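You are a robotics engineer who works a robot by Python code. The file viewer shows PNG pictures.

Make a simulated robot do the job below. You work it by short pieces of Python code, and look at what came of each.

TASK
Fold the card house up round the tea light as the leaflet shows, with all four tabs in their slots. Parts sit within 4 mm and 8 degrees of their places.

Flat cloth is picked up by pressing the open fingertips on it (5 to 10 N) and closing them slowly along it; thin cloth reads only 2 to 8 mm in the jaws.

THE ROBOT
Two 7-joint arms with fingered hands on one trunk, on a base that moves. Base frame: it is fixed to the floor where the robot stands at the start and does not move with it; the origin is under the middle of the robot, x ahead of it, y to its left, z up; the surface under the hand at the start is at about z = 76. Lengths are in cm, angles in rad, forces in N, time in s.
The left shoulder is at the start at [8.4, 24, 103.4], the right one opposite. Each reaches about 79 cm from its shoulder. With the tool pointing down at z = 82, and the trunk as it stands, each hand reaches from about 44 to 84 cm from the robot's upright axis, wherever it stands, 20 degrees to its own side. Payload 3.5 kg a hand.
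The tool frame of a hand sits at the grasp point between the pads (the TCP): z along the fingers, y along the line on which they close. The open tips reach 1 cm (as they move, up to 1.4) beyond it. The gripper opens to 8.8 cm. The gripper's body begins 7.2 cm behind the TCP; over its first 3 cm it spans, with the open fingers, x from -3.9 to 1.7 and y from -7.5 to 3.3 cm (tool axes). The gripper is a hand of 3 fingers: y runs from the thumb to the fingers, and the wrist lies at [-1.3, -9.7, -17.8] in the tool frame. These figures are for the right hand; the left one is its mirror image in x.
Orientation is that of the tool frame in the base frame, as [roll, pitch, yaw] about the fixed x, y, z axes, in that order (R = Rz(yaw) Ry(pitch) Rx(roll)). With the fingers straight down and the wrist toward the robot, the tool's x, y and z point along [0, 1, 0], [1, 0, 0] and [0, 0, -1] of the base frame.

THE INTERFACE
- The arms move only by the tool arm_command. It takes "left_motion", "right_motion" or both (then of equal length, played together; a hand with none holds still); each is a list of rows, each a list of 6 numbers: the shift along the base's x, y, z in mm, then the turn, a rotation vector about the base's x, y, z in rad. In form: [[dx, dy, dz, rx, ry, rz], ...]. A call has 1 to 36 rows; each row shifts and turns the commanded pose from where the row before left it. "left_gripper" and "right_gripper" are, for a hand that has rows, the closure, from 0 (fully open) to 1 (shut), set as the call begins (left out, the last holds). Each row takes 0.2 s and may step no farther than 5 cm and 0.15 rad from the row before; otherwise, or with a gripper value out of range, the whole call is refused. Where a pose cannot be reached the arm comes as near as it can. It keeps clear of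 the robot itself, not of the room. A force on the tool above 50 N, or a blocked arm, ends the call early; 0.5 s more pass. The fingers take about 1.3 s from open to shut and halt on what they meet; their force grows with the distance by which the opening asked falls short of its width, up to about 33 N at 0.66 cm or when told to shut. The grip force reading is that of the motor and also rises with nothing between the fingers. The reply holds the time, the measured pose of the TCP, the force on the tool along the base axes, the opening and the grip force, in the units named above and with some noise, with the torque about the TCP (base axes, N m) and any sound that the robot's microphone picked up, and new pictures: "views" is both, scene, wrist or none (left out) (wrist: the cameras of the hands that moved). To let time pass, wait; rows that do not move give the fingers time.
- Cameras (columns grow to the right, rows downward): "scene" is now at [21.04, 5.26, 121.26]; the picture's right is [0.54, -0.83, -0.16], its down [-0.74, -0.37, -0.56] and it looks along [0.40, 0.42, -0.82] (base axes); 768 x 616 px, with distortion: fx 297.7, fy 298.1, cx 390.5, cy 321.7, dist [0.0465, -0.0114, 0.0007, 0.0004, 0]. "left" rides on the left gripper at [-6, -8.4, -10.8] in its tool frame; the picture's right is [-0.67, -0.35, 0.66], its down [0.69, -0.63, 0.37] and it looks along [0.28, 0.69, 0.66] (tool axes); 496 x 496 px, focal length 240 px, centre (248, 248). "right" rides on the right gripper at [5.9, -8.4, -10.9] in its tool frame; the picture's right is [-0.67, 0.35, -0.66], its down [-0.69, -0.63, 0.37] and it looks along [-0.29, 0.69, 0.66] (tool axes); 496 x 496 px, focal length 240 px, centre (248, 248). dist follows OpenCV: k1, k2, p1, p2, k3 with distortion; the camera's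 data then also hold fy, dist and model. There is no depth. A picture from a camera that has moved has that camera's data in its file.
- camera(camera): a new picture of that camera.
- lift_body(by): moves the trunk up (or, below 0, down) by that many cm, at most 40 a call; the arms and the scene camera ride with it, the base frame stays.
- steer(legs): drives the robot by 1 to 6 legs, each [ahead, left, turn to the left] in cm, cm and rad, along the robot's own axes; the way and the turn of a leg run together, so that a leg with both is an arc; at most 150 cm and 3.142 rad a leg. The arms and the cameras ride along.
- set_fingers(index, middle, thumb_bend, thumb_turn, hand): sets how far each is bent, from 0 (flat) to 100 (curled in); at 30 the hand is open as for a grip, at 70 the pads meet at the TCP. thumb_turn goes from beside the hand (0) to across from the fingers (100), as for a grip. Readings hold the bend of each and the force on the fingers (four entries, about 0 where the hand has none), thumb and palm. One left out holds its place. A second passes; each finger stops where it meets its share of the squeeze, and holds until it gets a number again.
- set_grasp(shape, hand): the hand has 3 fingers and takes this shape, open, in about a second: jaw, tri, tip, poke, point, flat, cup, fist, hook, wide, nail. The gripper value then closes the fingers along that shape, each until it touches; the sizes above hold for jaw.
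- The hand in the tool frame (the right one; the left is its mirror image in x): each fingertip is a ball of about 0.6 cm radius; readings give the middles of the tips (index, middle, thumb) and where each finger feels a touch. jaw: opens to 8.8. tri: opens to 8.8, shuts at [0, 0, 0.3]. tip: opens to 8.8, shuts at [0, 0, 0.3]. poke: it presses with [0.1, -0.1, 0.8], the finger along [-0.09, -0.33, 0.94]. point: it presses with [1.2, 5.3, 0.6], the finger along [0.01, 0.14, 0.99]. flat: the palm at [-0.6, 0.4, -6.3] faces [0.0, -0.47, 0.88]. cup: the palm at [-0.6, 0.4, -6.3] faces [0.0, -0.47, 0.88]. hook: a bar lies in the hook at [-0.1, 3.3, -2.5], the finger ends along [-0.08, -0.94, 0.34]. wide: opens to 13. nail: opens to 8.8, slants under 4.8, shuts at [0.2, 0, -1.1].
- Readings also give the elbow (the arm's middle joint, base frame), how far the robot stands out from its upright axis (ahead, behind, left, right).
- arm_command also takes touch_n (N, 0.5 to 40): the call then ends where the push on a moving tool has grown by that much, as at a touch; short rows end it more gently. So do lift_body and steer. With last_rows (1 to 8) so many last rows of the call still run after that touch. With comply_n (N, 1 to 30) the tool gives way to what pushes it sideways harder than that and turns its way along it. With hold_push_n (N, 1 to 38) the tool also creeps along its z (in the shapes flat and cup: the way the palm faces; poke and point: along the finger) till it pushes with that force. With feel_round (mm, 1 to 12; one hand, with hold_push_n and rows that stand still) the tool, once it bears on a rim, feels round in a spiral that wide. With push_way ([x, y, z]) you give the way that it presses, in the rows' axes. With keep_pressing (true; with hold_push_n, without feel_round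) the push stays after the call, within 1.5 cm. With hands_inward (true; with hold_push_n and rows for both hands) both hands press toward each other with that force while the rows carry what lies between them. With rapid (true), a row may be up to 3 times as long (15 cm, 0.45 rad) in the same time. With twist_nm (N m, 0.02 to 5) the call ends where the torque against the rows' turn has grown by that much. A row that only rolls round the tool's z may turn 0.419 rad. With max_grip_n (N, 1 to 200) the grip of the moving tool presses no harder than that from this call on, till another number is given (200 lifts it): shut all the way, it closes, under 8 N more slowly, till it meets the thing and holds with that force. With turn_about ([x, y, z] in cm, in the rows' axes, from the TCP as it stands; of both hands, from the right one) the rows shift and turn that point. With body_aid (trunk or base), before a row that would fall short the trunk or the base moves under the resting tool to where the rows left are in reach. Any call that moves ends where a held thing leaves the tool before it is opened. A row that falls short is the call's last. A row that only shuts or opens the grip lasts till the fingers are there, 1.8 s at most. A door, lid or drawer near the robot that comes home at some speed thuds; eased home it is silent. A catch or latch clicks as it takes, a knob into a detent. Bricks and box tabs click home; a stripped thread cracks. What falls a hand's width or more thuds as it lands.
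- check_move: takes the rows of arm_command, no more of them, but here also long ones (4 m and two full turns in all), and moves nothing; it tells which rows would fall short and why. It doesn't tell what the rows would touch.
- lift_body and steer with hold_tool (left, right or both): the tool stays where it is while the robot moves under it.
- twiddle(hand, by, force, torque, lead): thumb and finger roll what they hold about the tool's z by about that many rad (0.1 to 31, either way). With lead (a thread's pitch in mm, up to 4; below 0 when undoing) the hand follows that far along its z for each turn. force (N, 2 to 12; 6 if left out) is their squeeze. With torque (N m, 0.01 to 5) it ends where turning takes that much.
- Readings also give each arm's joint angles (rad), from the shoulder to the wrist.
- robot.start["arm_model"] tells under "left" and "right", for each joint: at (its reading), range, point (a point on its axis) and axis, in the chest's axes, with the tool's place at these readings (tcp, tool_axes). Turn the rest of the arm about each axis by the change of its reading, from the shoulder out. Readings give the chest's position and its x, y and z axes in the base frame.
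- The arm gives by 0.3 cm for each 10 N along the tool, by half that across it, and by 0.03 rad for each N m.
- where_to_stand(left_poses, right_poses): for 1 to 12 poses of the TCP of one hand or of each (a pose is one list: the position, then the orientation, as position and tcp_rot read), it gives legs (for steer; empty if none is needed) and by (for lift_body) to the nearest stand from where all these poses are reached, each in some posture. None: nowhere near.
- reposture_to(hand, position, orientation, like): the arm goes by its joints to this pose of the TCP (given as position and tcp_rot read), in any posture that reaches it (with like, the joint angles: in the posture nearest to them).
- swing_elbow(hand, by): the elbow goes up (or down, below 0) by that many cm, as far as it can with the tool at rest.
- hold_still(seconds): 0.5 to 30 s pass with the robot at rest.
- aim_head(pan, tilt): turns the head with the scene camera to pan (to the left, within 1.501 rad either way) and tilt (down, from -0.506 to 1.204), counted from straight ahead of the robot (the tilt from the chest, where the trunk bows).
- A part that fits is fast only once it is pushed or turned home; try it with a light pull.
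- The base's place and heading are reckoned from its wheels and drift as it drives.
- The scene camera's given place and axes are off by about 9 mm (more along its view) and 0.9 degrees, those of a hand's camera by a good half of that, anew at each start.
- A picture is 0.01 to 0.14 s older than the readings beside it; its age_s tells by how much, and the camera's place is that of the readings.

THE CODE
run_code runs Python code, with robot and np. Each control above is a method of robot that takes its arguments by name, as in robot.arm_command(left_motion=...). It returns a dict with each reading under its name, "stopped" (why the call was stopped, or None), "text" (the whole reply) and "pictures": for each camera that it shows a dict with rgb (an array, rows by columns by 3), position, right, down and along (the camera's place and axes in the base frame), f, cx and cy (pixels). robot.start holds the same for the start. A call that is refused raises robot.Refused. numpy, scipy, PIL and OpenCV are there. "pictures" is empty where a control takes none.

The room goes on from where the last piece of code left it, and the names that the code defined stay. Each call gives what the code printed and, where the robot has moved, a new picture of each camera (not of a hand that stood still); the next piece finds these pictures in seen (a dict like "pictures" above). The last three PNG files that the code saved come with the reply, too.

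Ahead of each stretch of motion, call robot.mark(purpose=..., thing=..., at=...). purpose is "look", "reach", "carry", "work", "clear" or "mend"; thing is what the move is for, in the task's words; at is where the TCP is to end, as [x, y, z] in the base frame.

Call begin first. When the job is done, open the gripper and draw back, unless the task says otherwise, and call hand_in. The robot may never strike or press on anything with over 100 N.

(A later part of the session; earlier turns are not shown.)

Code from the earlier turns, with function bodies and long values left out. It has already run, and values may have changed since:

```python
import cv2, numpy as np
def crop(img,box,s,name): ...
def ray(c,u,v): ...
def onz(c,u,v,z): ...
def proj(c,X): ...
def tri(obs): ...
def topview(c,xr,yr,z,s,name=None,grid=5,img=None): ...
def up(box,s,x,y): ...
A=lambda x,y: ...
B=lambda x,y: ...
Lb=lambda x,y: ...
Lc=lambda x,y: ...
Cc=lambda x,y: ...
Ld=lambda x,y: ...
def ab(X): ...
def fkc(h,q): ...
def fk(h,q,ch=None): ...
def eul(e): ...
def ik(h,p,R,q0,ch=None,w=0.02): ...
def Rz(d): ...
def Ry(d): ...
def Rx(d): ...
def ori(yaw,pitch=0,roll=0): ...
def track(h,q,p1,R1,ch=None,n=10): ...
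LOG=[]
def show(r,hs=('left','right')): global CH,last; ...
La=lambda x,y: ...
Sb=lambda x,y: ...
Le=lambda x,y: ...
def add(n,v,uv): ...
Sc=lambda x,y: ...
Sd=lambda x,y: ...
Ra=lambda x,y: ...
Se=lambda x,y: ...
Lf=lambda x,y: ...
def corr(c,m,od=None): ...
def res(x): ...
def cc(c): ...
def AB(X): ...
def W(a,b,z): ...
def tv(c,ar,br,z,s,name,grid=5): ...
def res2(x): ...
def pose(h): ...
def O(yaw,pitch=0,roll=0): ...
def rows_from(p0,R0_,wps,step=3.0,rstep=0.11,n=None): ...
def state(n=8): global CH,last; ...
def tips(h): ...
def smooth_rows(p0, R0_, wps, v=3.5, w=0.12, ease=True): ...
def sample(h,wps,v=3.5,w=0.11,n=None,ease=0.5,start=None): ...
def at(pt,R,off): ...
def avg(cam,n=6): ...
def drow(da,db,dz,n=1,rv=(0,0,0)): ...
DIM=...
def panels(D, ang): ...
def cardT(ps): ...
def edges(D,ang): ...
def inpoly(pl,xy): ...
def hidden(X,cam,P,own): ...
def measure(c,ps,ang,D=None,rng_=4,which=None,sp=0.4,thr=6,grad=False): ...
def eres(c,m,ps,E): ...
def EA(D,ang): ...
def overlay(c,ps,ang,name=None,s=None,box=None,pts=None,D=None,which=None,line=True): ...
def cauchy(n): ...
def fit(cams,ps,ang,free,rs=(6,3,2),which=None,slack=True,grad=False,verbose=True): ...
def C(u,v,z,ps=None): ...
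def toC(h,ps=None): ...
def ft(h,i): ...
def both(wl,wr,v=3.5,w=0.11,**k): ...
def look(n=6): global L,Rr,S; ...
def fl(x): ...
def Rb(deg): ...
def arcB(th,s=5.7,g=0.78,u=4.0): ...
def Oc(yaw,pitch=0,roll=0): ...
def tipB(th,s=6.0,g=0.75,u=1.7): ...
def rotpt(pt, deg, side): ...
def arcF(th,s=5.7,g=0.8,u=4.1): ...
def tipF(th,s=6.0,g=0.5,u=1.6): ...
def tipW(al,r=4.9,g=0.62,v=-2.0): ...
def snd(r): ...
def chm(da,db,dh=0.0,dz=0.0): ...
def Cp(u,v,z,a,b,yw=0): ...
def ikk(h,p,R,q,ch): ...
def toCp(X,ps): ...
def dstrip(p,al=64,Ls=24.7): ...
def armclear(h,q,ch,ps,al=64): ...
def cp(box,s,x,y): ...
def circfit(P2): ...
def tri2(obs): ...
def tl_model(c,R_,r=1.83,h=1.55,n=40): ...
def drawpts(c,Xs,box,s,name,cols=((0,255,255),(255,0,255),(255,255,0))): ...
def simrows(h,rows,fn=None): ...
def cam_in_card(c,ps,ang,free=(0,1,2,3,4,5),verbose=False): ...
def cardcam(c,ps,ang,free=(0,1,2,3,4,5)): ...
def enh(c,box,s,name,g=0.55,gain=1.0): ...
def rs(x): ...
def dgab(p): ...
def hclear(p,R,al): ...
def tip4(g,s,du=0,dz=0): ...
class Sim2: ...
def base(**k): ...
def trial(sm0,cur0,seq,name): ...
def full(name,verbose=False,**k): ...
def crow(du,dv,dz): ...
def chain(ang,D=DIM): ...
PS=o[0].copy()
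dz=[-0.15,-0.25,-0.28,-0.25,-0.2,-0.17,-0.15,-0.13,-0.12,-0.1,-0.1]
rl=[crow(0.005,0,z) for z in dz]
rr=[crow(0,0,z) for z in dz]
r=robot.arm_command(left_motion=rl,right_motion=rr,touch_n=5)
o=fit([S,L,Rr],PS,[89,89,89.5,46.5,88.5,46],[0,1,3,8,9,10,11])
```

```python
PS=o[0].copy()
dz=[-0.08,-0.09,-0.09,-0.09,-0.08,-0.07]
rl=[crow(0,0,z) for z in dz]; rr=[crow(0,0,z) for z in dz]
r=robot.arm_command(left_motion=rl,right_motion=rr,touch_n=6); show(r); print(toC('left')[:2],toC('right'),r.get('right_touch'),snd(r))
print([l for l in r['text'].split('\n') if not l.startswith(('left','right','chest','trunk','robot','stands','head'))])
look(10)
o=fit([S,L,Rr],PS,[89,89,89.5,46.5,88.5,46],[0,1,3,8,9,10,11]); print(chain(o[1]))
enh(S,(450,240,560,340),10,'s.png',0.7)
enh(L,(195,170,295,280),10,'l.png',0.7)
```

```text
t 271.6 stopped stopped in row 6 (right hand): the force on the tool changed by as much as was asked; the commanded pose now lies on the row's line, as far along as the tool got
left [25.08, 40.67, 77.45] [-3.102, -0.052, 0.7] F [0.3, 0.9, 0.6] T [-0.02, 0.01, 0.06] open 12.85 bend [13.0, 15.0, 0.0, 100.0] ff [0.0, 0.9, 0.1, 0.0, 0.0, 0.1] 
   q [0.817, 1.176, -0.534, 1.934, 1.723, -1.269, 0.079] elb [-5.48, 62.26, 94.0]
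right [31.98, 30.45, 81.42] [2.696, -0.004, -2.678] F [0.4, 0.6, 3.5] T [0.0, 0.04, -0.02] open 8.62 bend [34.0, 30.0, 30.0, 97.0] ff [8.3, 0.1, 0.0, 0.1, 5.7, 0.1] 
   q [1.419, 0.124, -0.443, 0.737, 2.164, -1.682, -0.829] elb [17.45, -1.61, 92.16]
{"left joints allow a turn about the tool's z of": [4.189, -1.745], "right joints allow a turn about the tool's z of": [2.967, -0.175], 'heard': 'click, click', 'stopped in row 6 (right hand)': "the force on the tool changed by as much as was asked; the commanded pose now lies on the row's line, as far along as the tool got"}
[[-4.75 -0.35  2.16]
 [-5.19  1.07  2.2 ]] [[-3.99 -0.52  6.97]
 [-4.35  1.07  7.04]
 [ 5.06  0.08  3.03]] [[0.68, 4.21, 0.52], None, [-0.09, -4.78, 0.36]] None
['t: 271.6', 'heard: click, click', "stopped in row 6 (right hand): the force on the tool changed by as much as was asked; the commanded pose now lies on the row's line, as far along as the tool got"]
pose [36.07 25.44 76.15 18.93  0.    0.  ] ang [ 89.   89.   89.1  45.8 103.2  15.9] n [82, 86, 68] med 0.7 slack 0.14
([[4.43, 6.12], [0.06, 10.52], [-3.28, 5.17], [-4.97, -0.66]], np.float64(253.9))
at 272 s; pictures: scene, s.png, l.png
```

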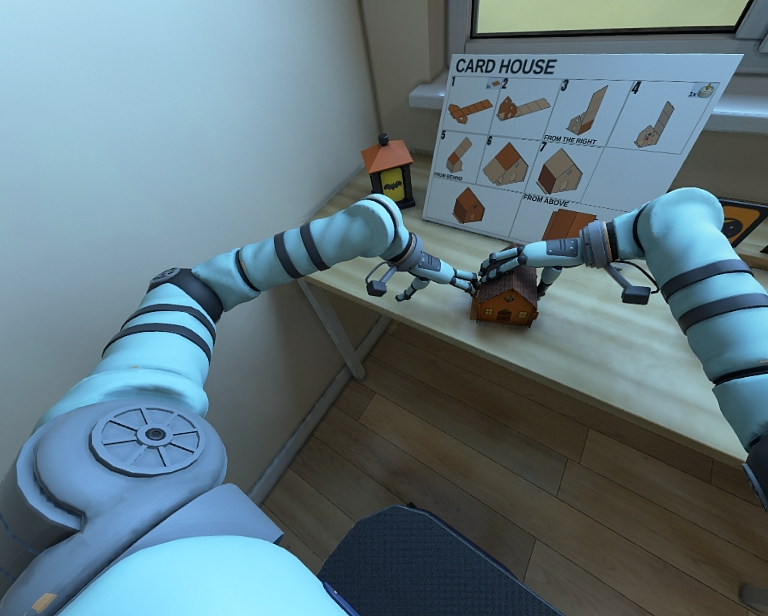

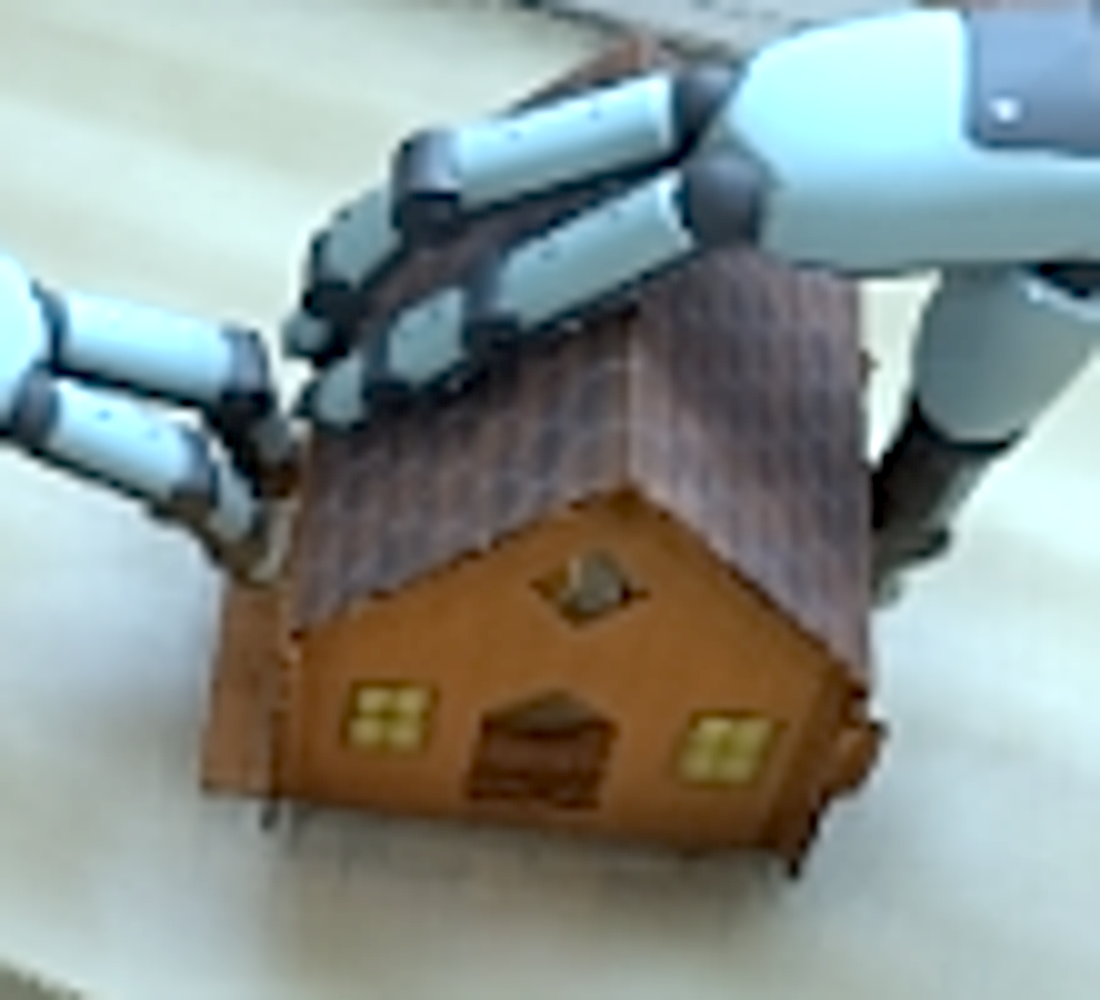

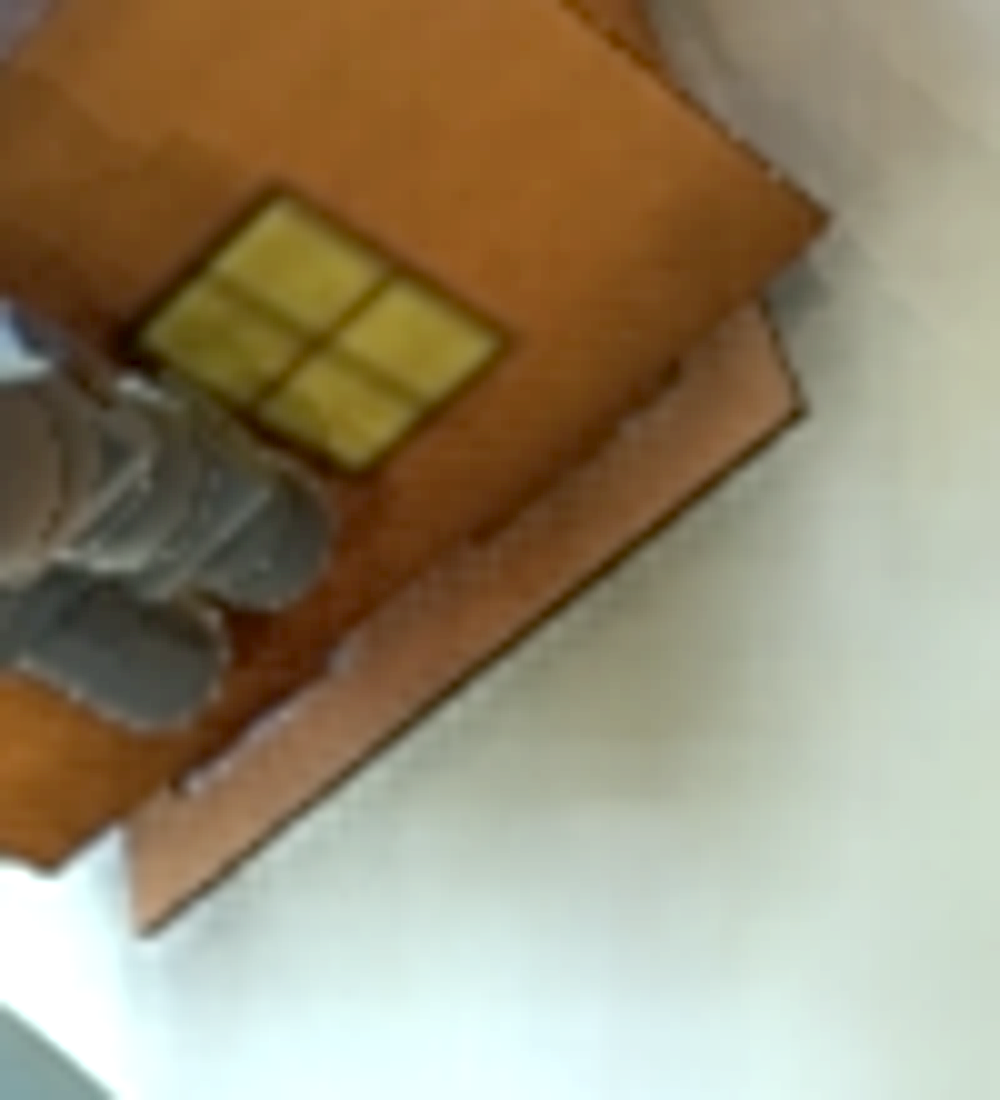

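```python
print([(r_['t'],r_['heard']) for r_ in LOG if 'heard' in r_])
PS=np.array([35.97,25.5,76.15,18.9,0,0])
rl=[crow(-0.2,0,0.02),crow(-0.4,0,0.1),crow(-0.7,0,0.25),crow(-0.8,0,0.35),crow(-0.6,0,0.3),crow(-0.3,0,0.15)]
robot.mark(purpose='clear',thing='card house',at=[float(x) for x in pose('left')[0]+np.sum(rl,0)[:3]/10])
r=robot.arm_command(left_motion=rl); show(r); print(toC('left')[:2],toC('right'))
look(12)
o=fit([S,L,Rr],PS,[89,89,89.5,46.5,88.5,45.5],[0,1,3,8,9,10,11],rs=(3,2)); print(chain(o[1]))
overlay(L,o[0],o[1],'l2.png',box=(90,30,310,270))
enh(L,(170,130,290,260),8,'l.png',0.7)
```

```text
[(271.6, 'click, click')]
t 273.3 stopped None
left [23.62, 43.48, 78.58] [-3.093, -0.051, 0.691] F [0.7, -0.6, -0.7] T [-0.04, -0.02, -0.01] open 12.86 bend [13.0, 15.0, 0.0, 100.0] ff [0.0, 0.0, 0.0, 0.0, 0.1, 0.0] 
   q [0.757, 1.269, -0.473, 1.951, 1.819, -1.255, 0.0] elb [-7.28, 63.64, 95.6]
right [31.81, 30.3, 81.39] [2.696, -0.004, -2.678] F [0.5, -0.2, 3.1] T [-0.07, 0.0, -0.03] open 8.02 bend [34.0, 30.0, 35.0, 97.0] ff [8.1, 0.1, 0.0, 0.0, 7.0, 0.0] 
   q [1.415, 0.126, -0.443, 0.745, 2.162, -1.682, -0.824] elb [17.45, -1.96, 92.24]
[[-8.07 -0.41  3.23]
 [-8.49  1.01  3.27]] [[-4.1  -0.91  6.87]
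 [-4.46  0.84  7.01]
 [ 4.78 -0.21  3.  ]]
pose [35.96 25.61 76.15 19.08  0.    0.  ] ang [89.  89.  89.2 45.3 92.3 42.9] n [88, 88, 65] med 0.46 slack 0.11
([[4.42, 6.12], [0.08, 10.55], [-4.24, 5.96], [-4.28, -0.11]], np.float64(269.6))
l2.png (90, 30, 310, 270) 4.167
at 279 s; pictures: scene, right, left, l2.png, l.png
```

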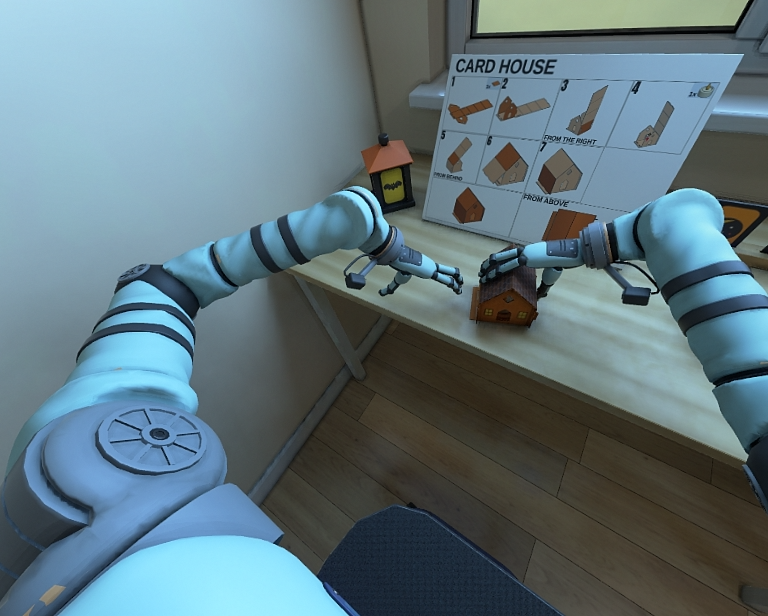

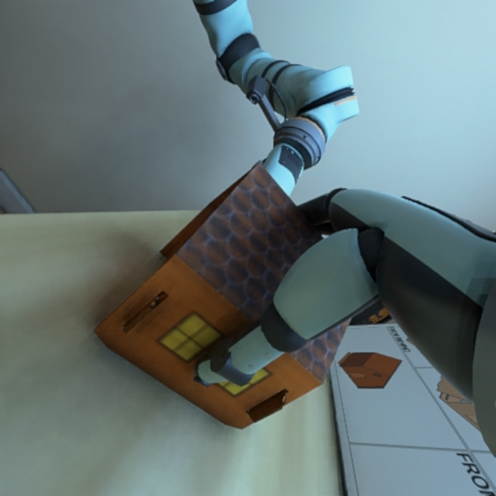

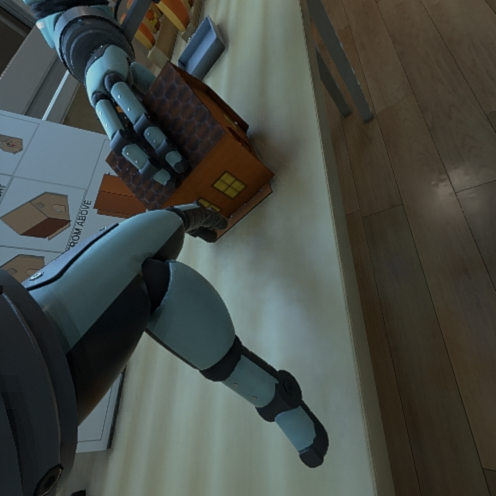

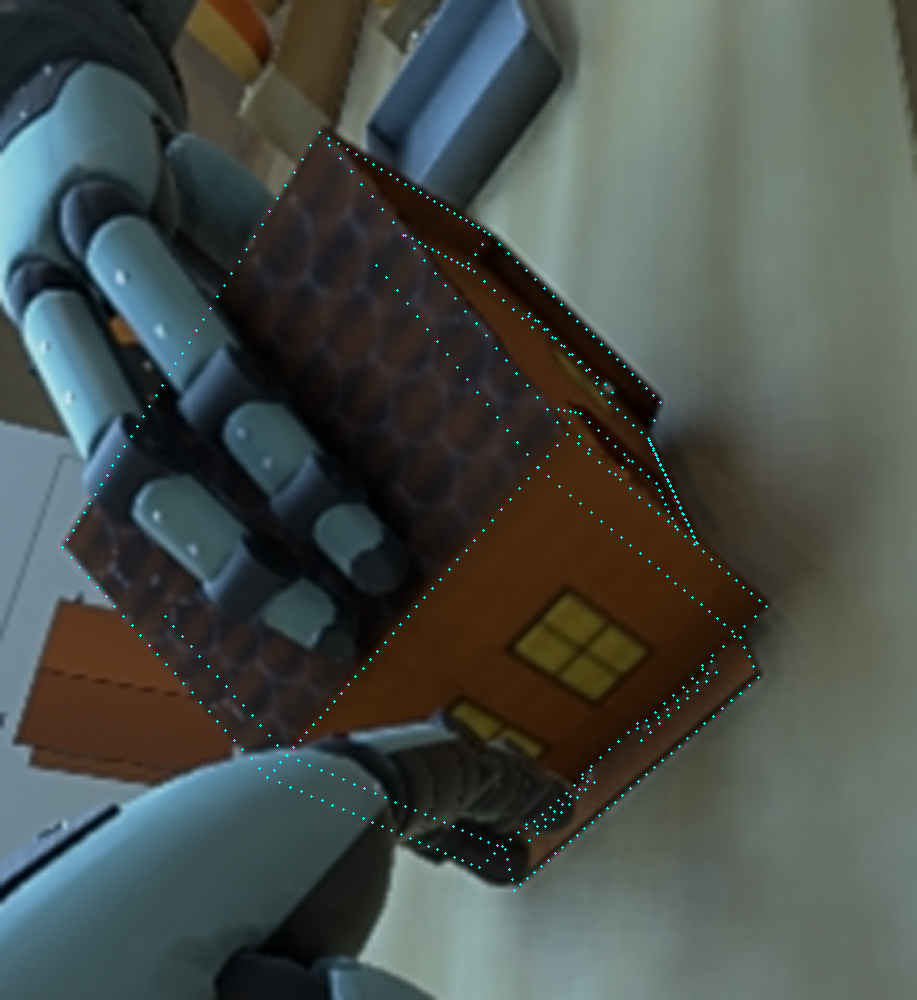

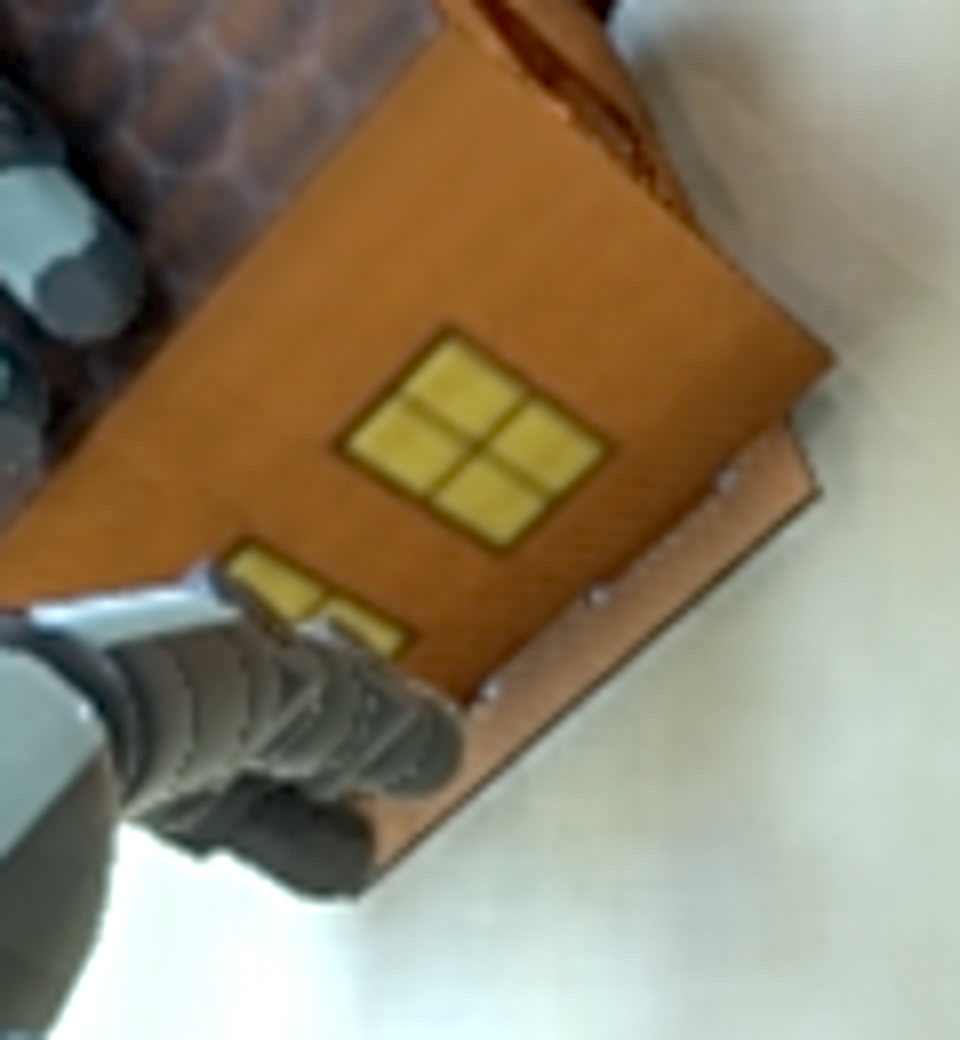

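```python
PS=o[0].copy()
rr=[crow(0.06,0,0.08),crow(0.09,0,0.14),crow(0.12,0,0.22),crow(0.15,0,0.35),crow(0.2,0,0.5),crow(0.2,0,0.5),crow(0.12,0,0.3)]
robot.mark(purpose='clear',thing='card house',at=[float(x) for x in pose('right')[0]+np.sum(rr,0)[:3]/10])
r=robot.arm_command(right_motion=rr); show(r); print(toC('right'))
look(12)
o=fit([S,L,Rr],PS,[89,89,89.5,46,90,44.5],[0,1,3,8,9,10,11],rs=(4,3,2)); print(chain(o[1]))
overlay(L,o[0],o[1],'l2.png',box=(90,30,310,270))
enh(Rr,(60,150,360,470),3.2,'r.png',0.7)
enh(L,(170,130,290,260),8,'l.png',0.7)
```

```text
t 280.5 stopped None
left [23.63, 43.48, 78.56] [-3.093, -0.051, 0.691] F [-0.1, 0.3, -0.4] T [-0.01, -0.02, 0.0] open 12.86 bend [13.0, 15.0, 0.0, 100.0] ff [0.0, 0.1, 0.0, 0.0, 0.0, 0.0] 
   q [0.757, 1.271, -0.475, 1.953, 1.819, -1.255, 0.0] elb [-7.26, 63.5, 95.71]
right [32.22, 29.54, 83.33] [2.696, -0.004, -2.678] F [0.1, -0.3, -0.4] T [-0.03, 0.02, 0.0] open 7.73 bend [34.0, 30.0, 38.0, 97.0] ff [7.3, 0.1, 0.0, 0.0, 7.1, 0.0] 
   q [1.422, 0.159, -0.438, 0.798, 2.189, -1.714, -0.763] elb [17.98, -2.32, 92.91]
[[-3.13 -0.72  8.94]
 [-3.48  0.83  8.95]
 [ 5.89 -0.18  5.03]]
pose [36.22 24.94 76.15 16.3   0.    0.  ] ang [ 89.   89.   93.3  41.5 114.5 -11. ] n [93, 36, 42] med 0.71 slack 0.07
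([[3.98, 6.11], [-0.39, 10.51], [-2.62, 4.62], [-5.81, -0.54]], np.float64(238.3))
l2.png (90, 30, 310, 270) 4.167
at 287 s; pictures: scene, right, l2.png, r.png, l.png
```

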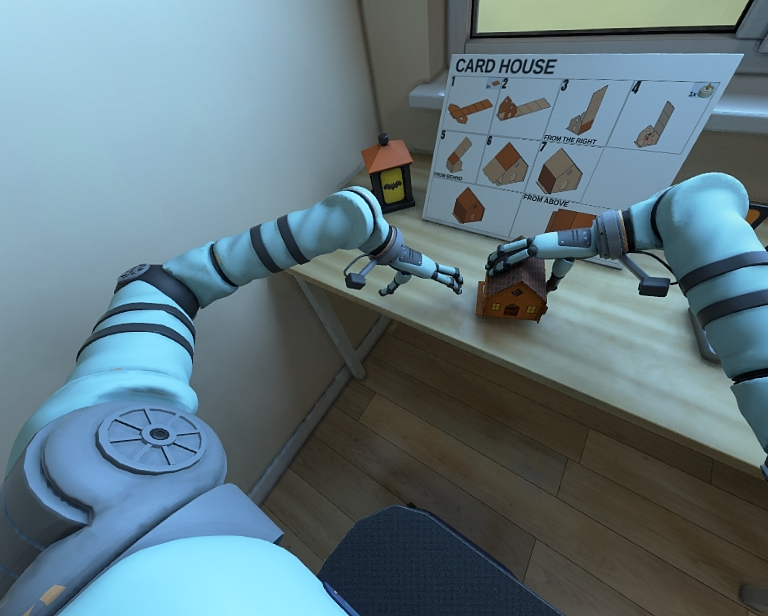

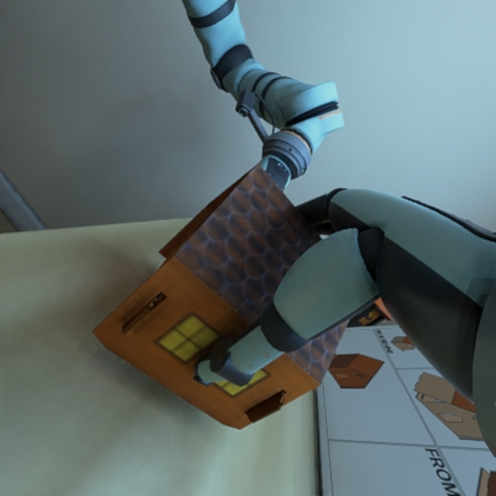

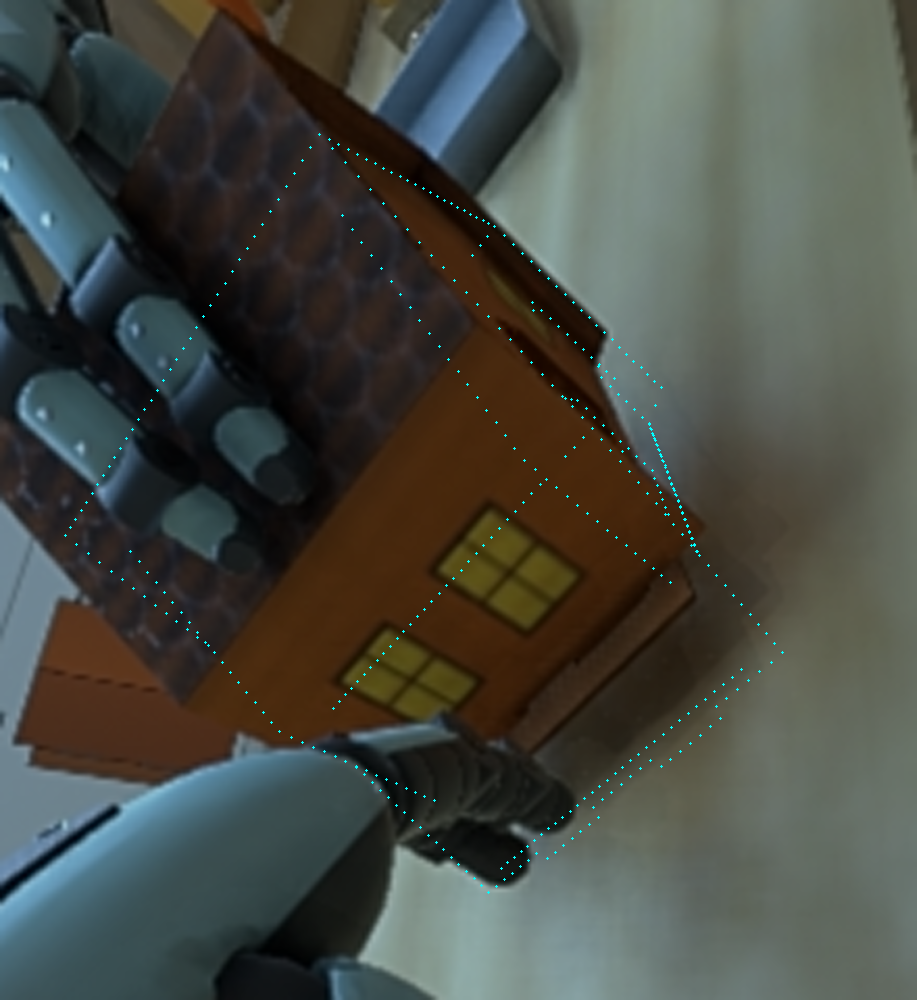

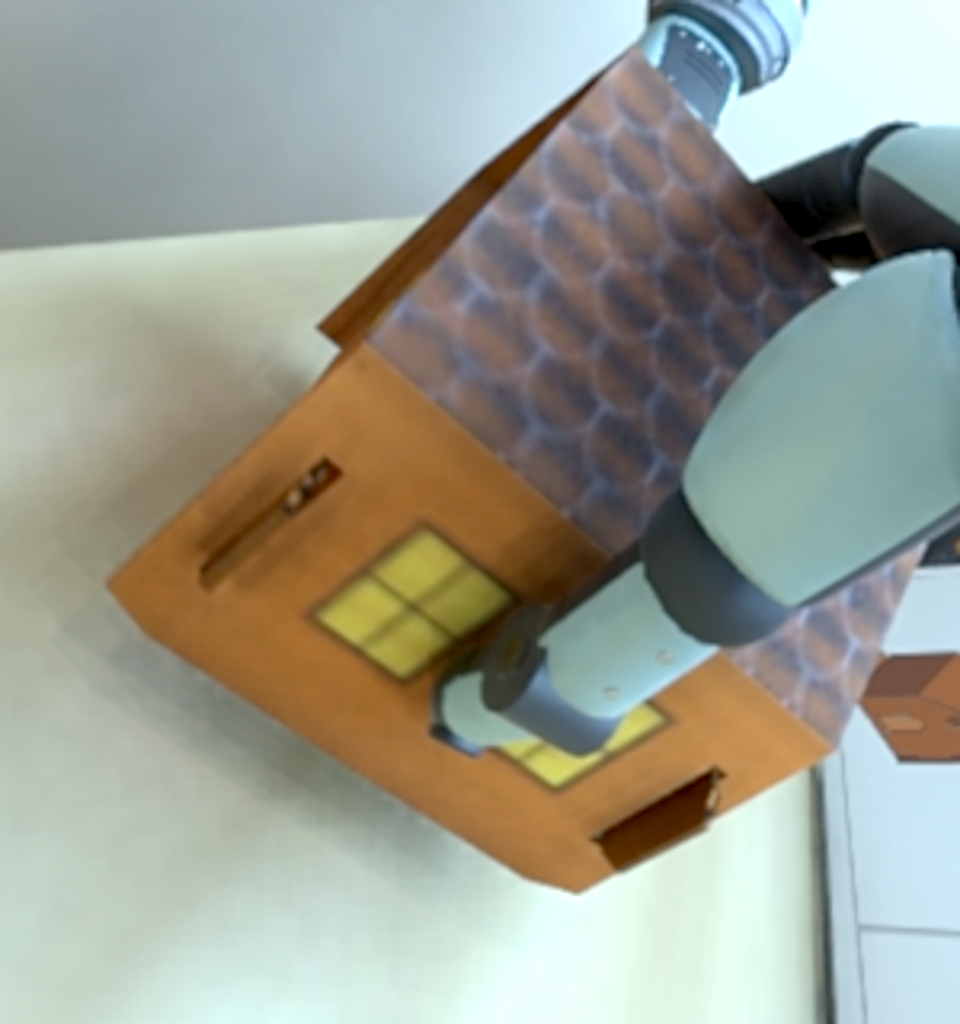

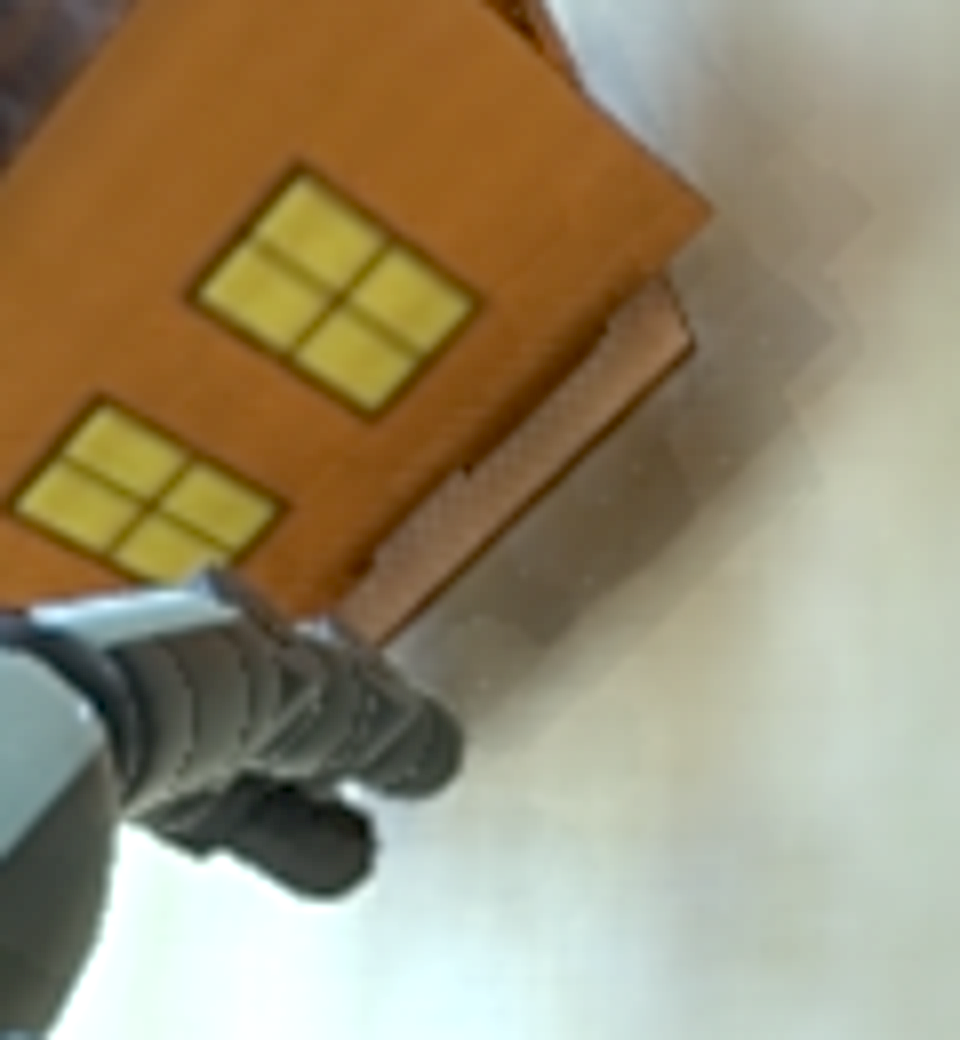

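```python
rr=[crow(0,0,z) for z in (-0.3,-0.45,-0.45,-0.35,-0.2,-0.12,-0.1,-0.08,-0.07,-0.06,-0.05)]
robot.mark(purpose='mend',thing='card house',at=[float(x) for x in pose('right')[0]+np.array([0,0,-2.05])])
r=robot.arm_command(right_motion=rr,touch_n=2.5); show(r,('right',)); print(toC('right'))
look(8)
PS2=PS.copy(); d_=np.array(C(0.95,0,0))-np.array(C(0,0,0)); PS2[:2]+=d_[:2]
o=fit([S,L,Rr],PS2,[89,89,89.3,45.8,90,44.5],[0,1,2,3,4,5],rs=(4,3,2))
enh(L,(150,100,290,250),7,'l.png',0.7)
```

```text
t 289.6 stopped stopped in row 10 (right hand): the force on the tool changed by as much as was asked; the commanded pose now lies on the row's line, as far along as the tool got
right [32.16, 29.57, 81.53] [2.696, -0.004, -2.678] F [-0.5, -1.0, 1.4] T [0.0, 0.0, -0.01] open 7.79 bend [34.0, 30.0, 38.0, 97.0] ff [8.8, 0.1, 0.1, 0.0, 7.4, 0.0] 
   q [1.412, 0.138, -0.433, 0.745, 2.173, -1.705, -0.82] elb [17.87, -2.39, 92.46]
[[-3.18 -0.76  7.14]
 [-3.54  0.8   7.15]
 [ 5.83 -0.22  3.23]]
pose [36.35 24.83 76.1  19.4   0.55 -0.65] ang [89.  89.  89.3 45.8 90.  44.5] n [86, 69, 68] med 0.42 slack 0.12
at 295 s; pictures: scene, right, l.png
```

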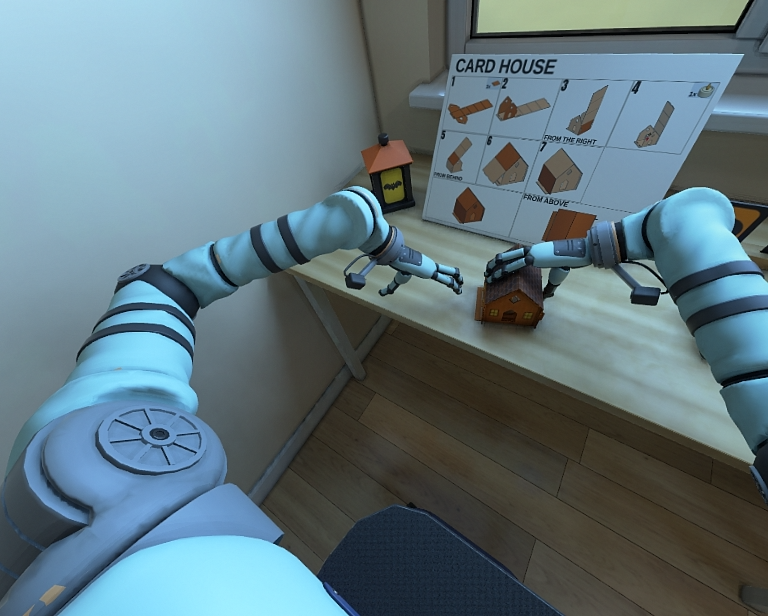

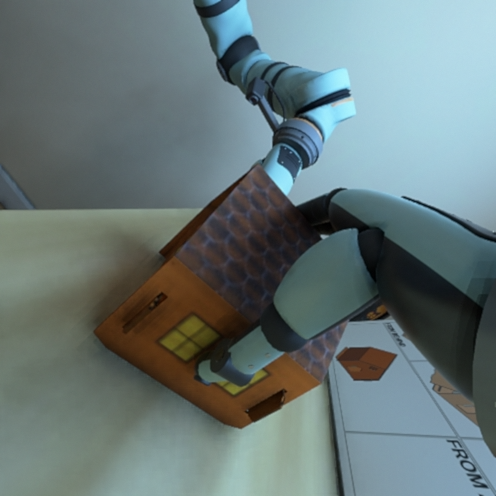

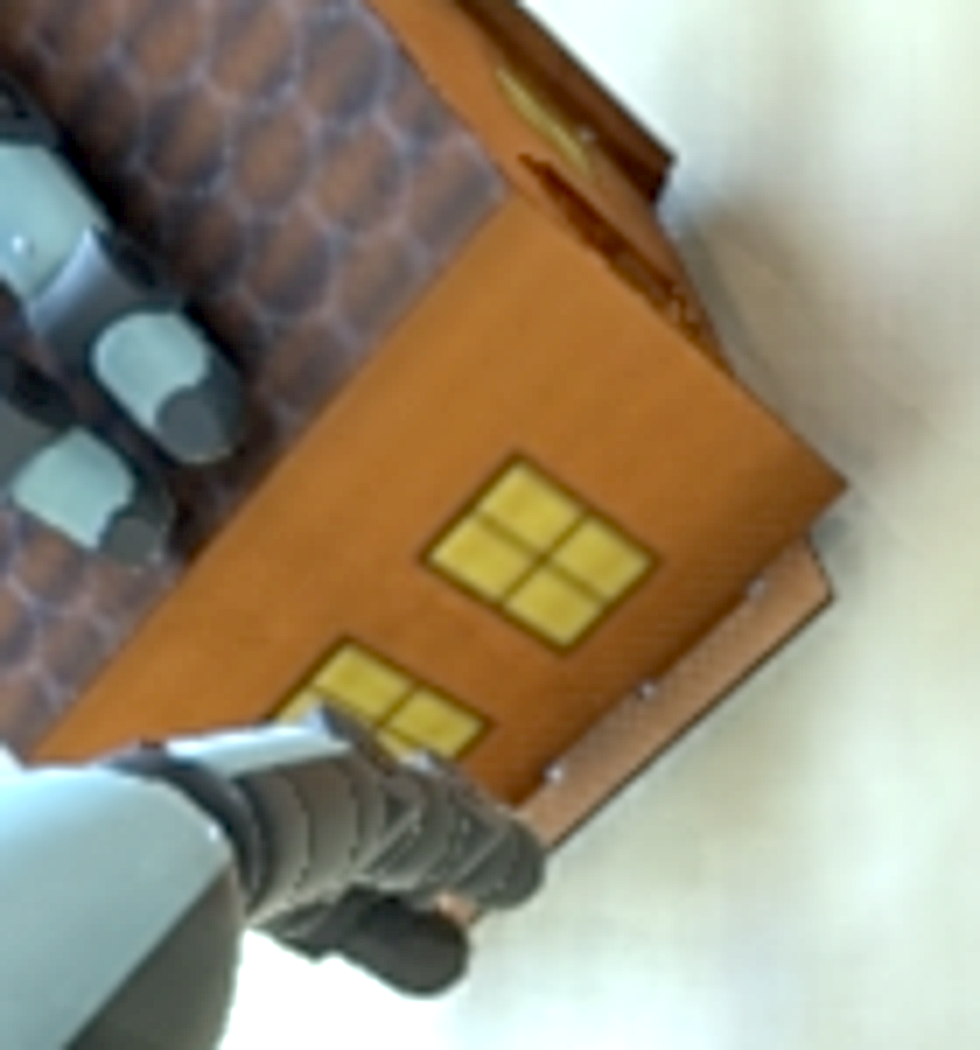

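```python
PS=np.array([o[0][0],o[0][1],76.15,o[0][3],0,0])
robot.mark(purpose='clear',thing='card house',at=[float(x) for x in pose('right')[0]])
r=robot.set_grasp(shape='wide',hand='right'); show(r,('right',)); print(toC('right'))
look(12)
o=fit([S,L,Rr],PS,[89,89,89.3,45.8,90,44.5],[0,1,3,6,7,8,9,10,11],rs=(4,3,2)); print(chain(o[1]))
overlay(L,o[0],o[1],'l2.png',box=(90,30,310,270))
overlay(S,o[0],o[1],'s.png',box=(450,220,580,345))
enh(L,(150,100,290,250),7,'l.png',0.7)
```

```text
t 296.2 stopped None
right [32.35, 29.48, 81.3] [2.694, -0.004, -2.678] F [-0.5, -0.8, 0.0] T [0.03, -0.02, 0.0] open 12.85 bend [13.0, 16.0, 0.0, 100.0] ff [0.1, 0.0, 0.0, 0.0, 0.0, 0.1] 
   q [1.41, 0.138, -0.433, 0.745, 2.173, -1.705, -0.822] elb [17.47, -2.29, 92.2]
[[-5.45 -0.46  9.32]
 [-5.37  0.9   9.18]
 [ 7.25 -0.23  3.22]]
pose [36.31 24.82 76.15 19.56  0.    0.  ] ang [86.8 89.7 89.2 43.3 95.5 37.7] n [109, 73, 69] med 0.47 slack 0.13
([[4.42, 6.12], [0.23, 10.69], [-3.99, 6.01], [-4.44, -0.04]], np.float64(265.7))
l2.png (90, 30, 310, 270) 4.167
s.png (450, 220, 580, 345) 8.0
at 296 s; pictures: scene, right, l2.png, s.png, l.png
```

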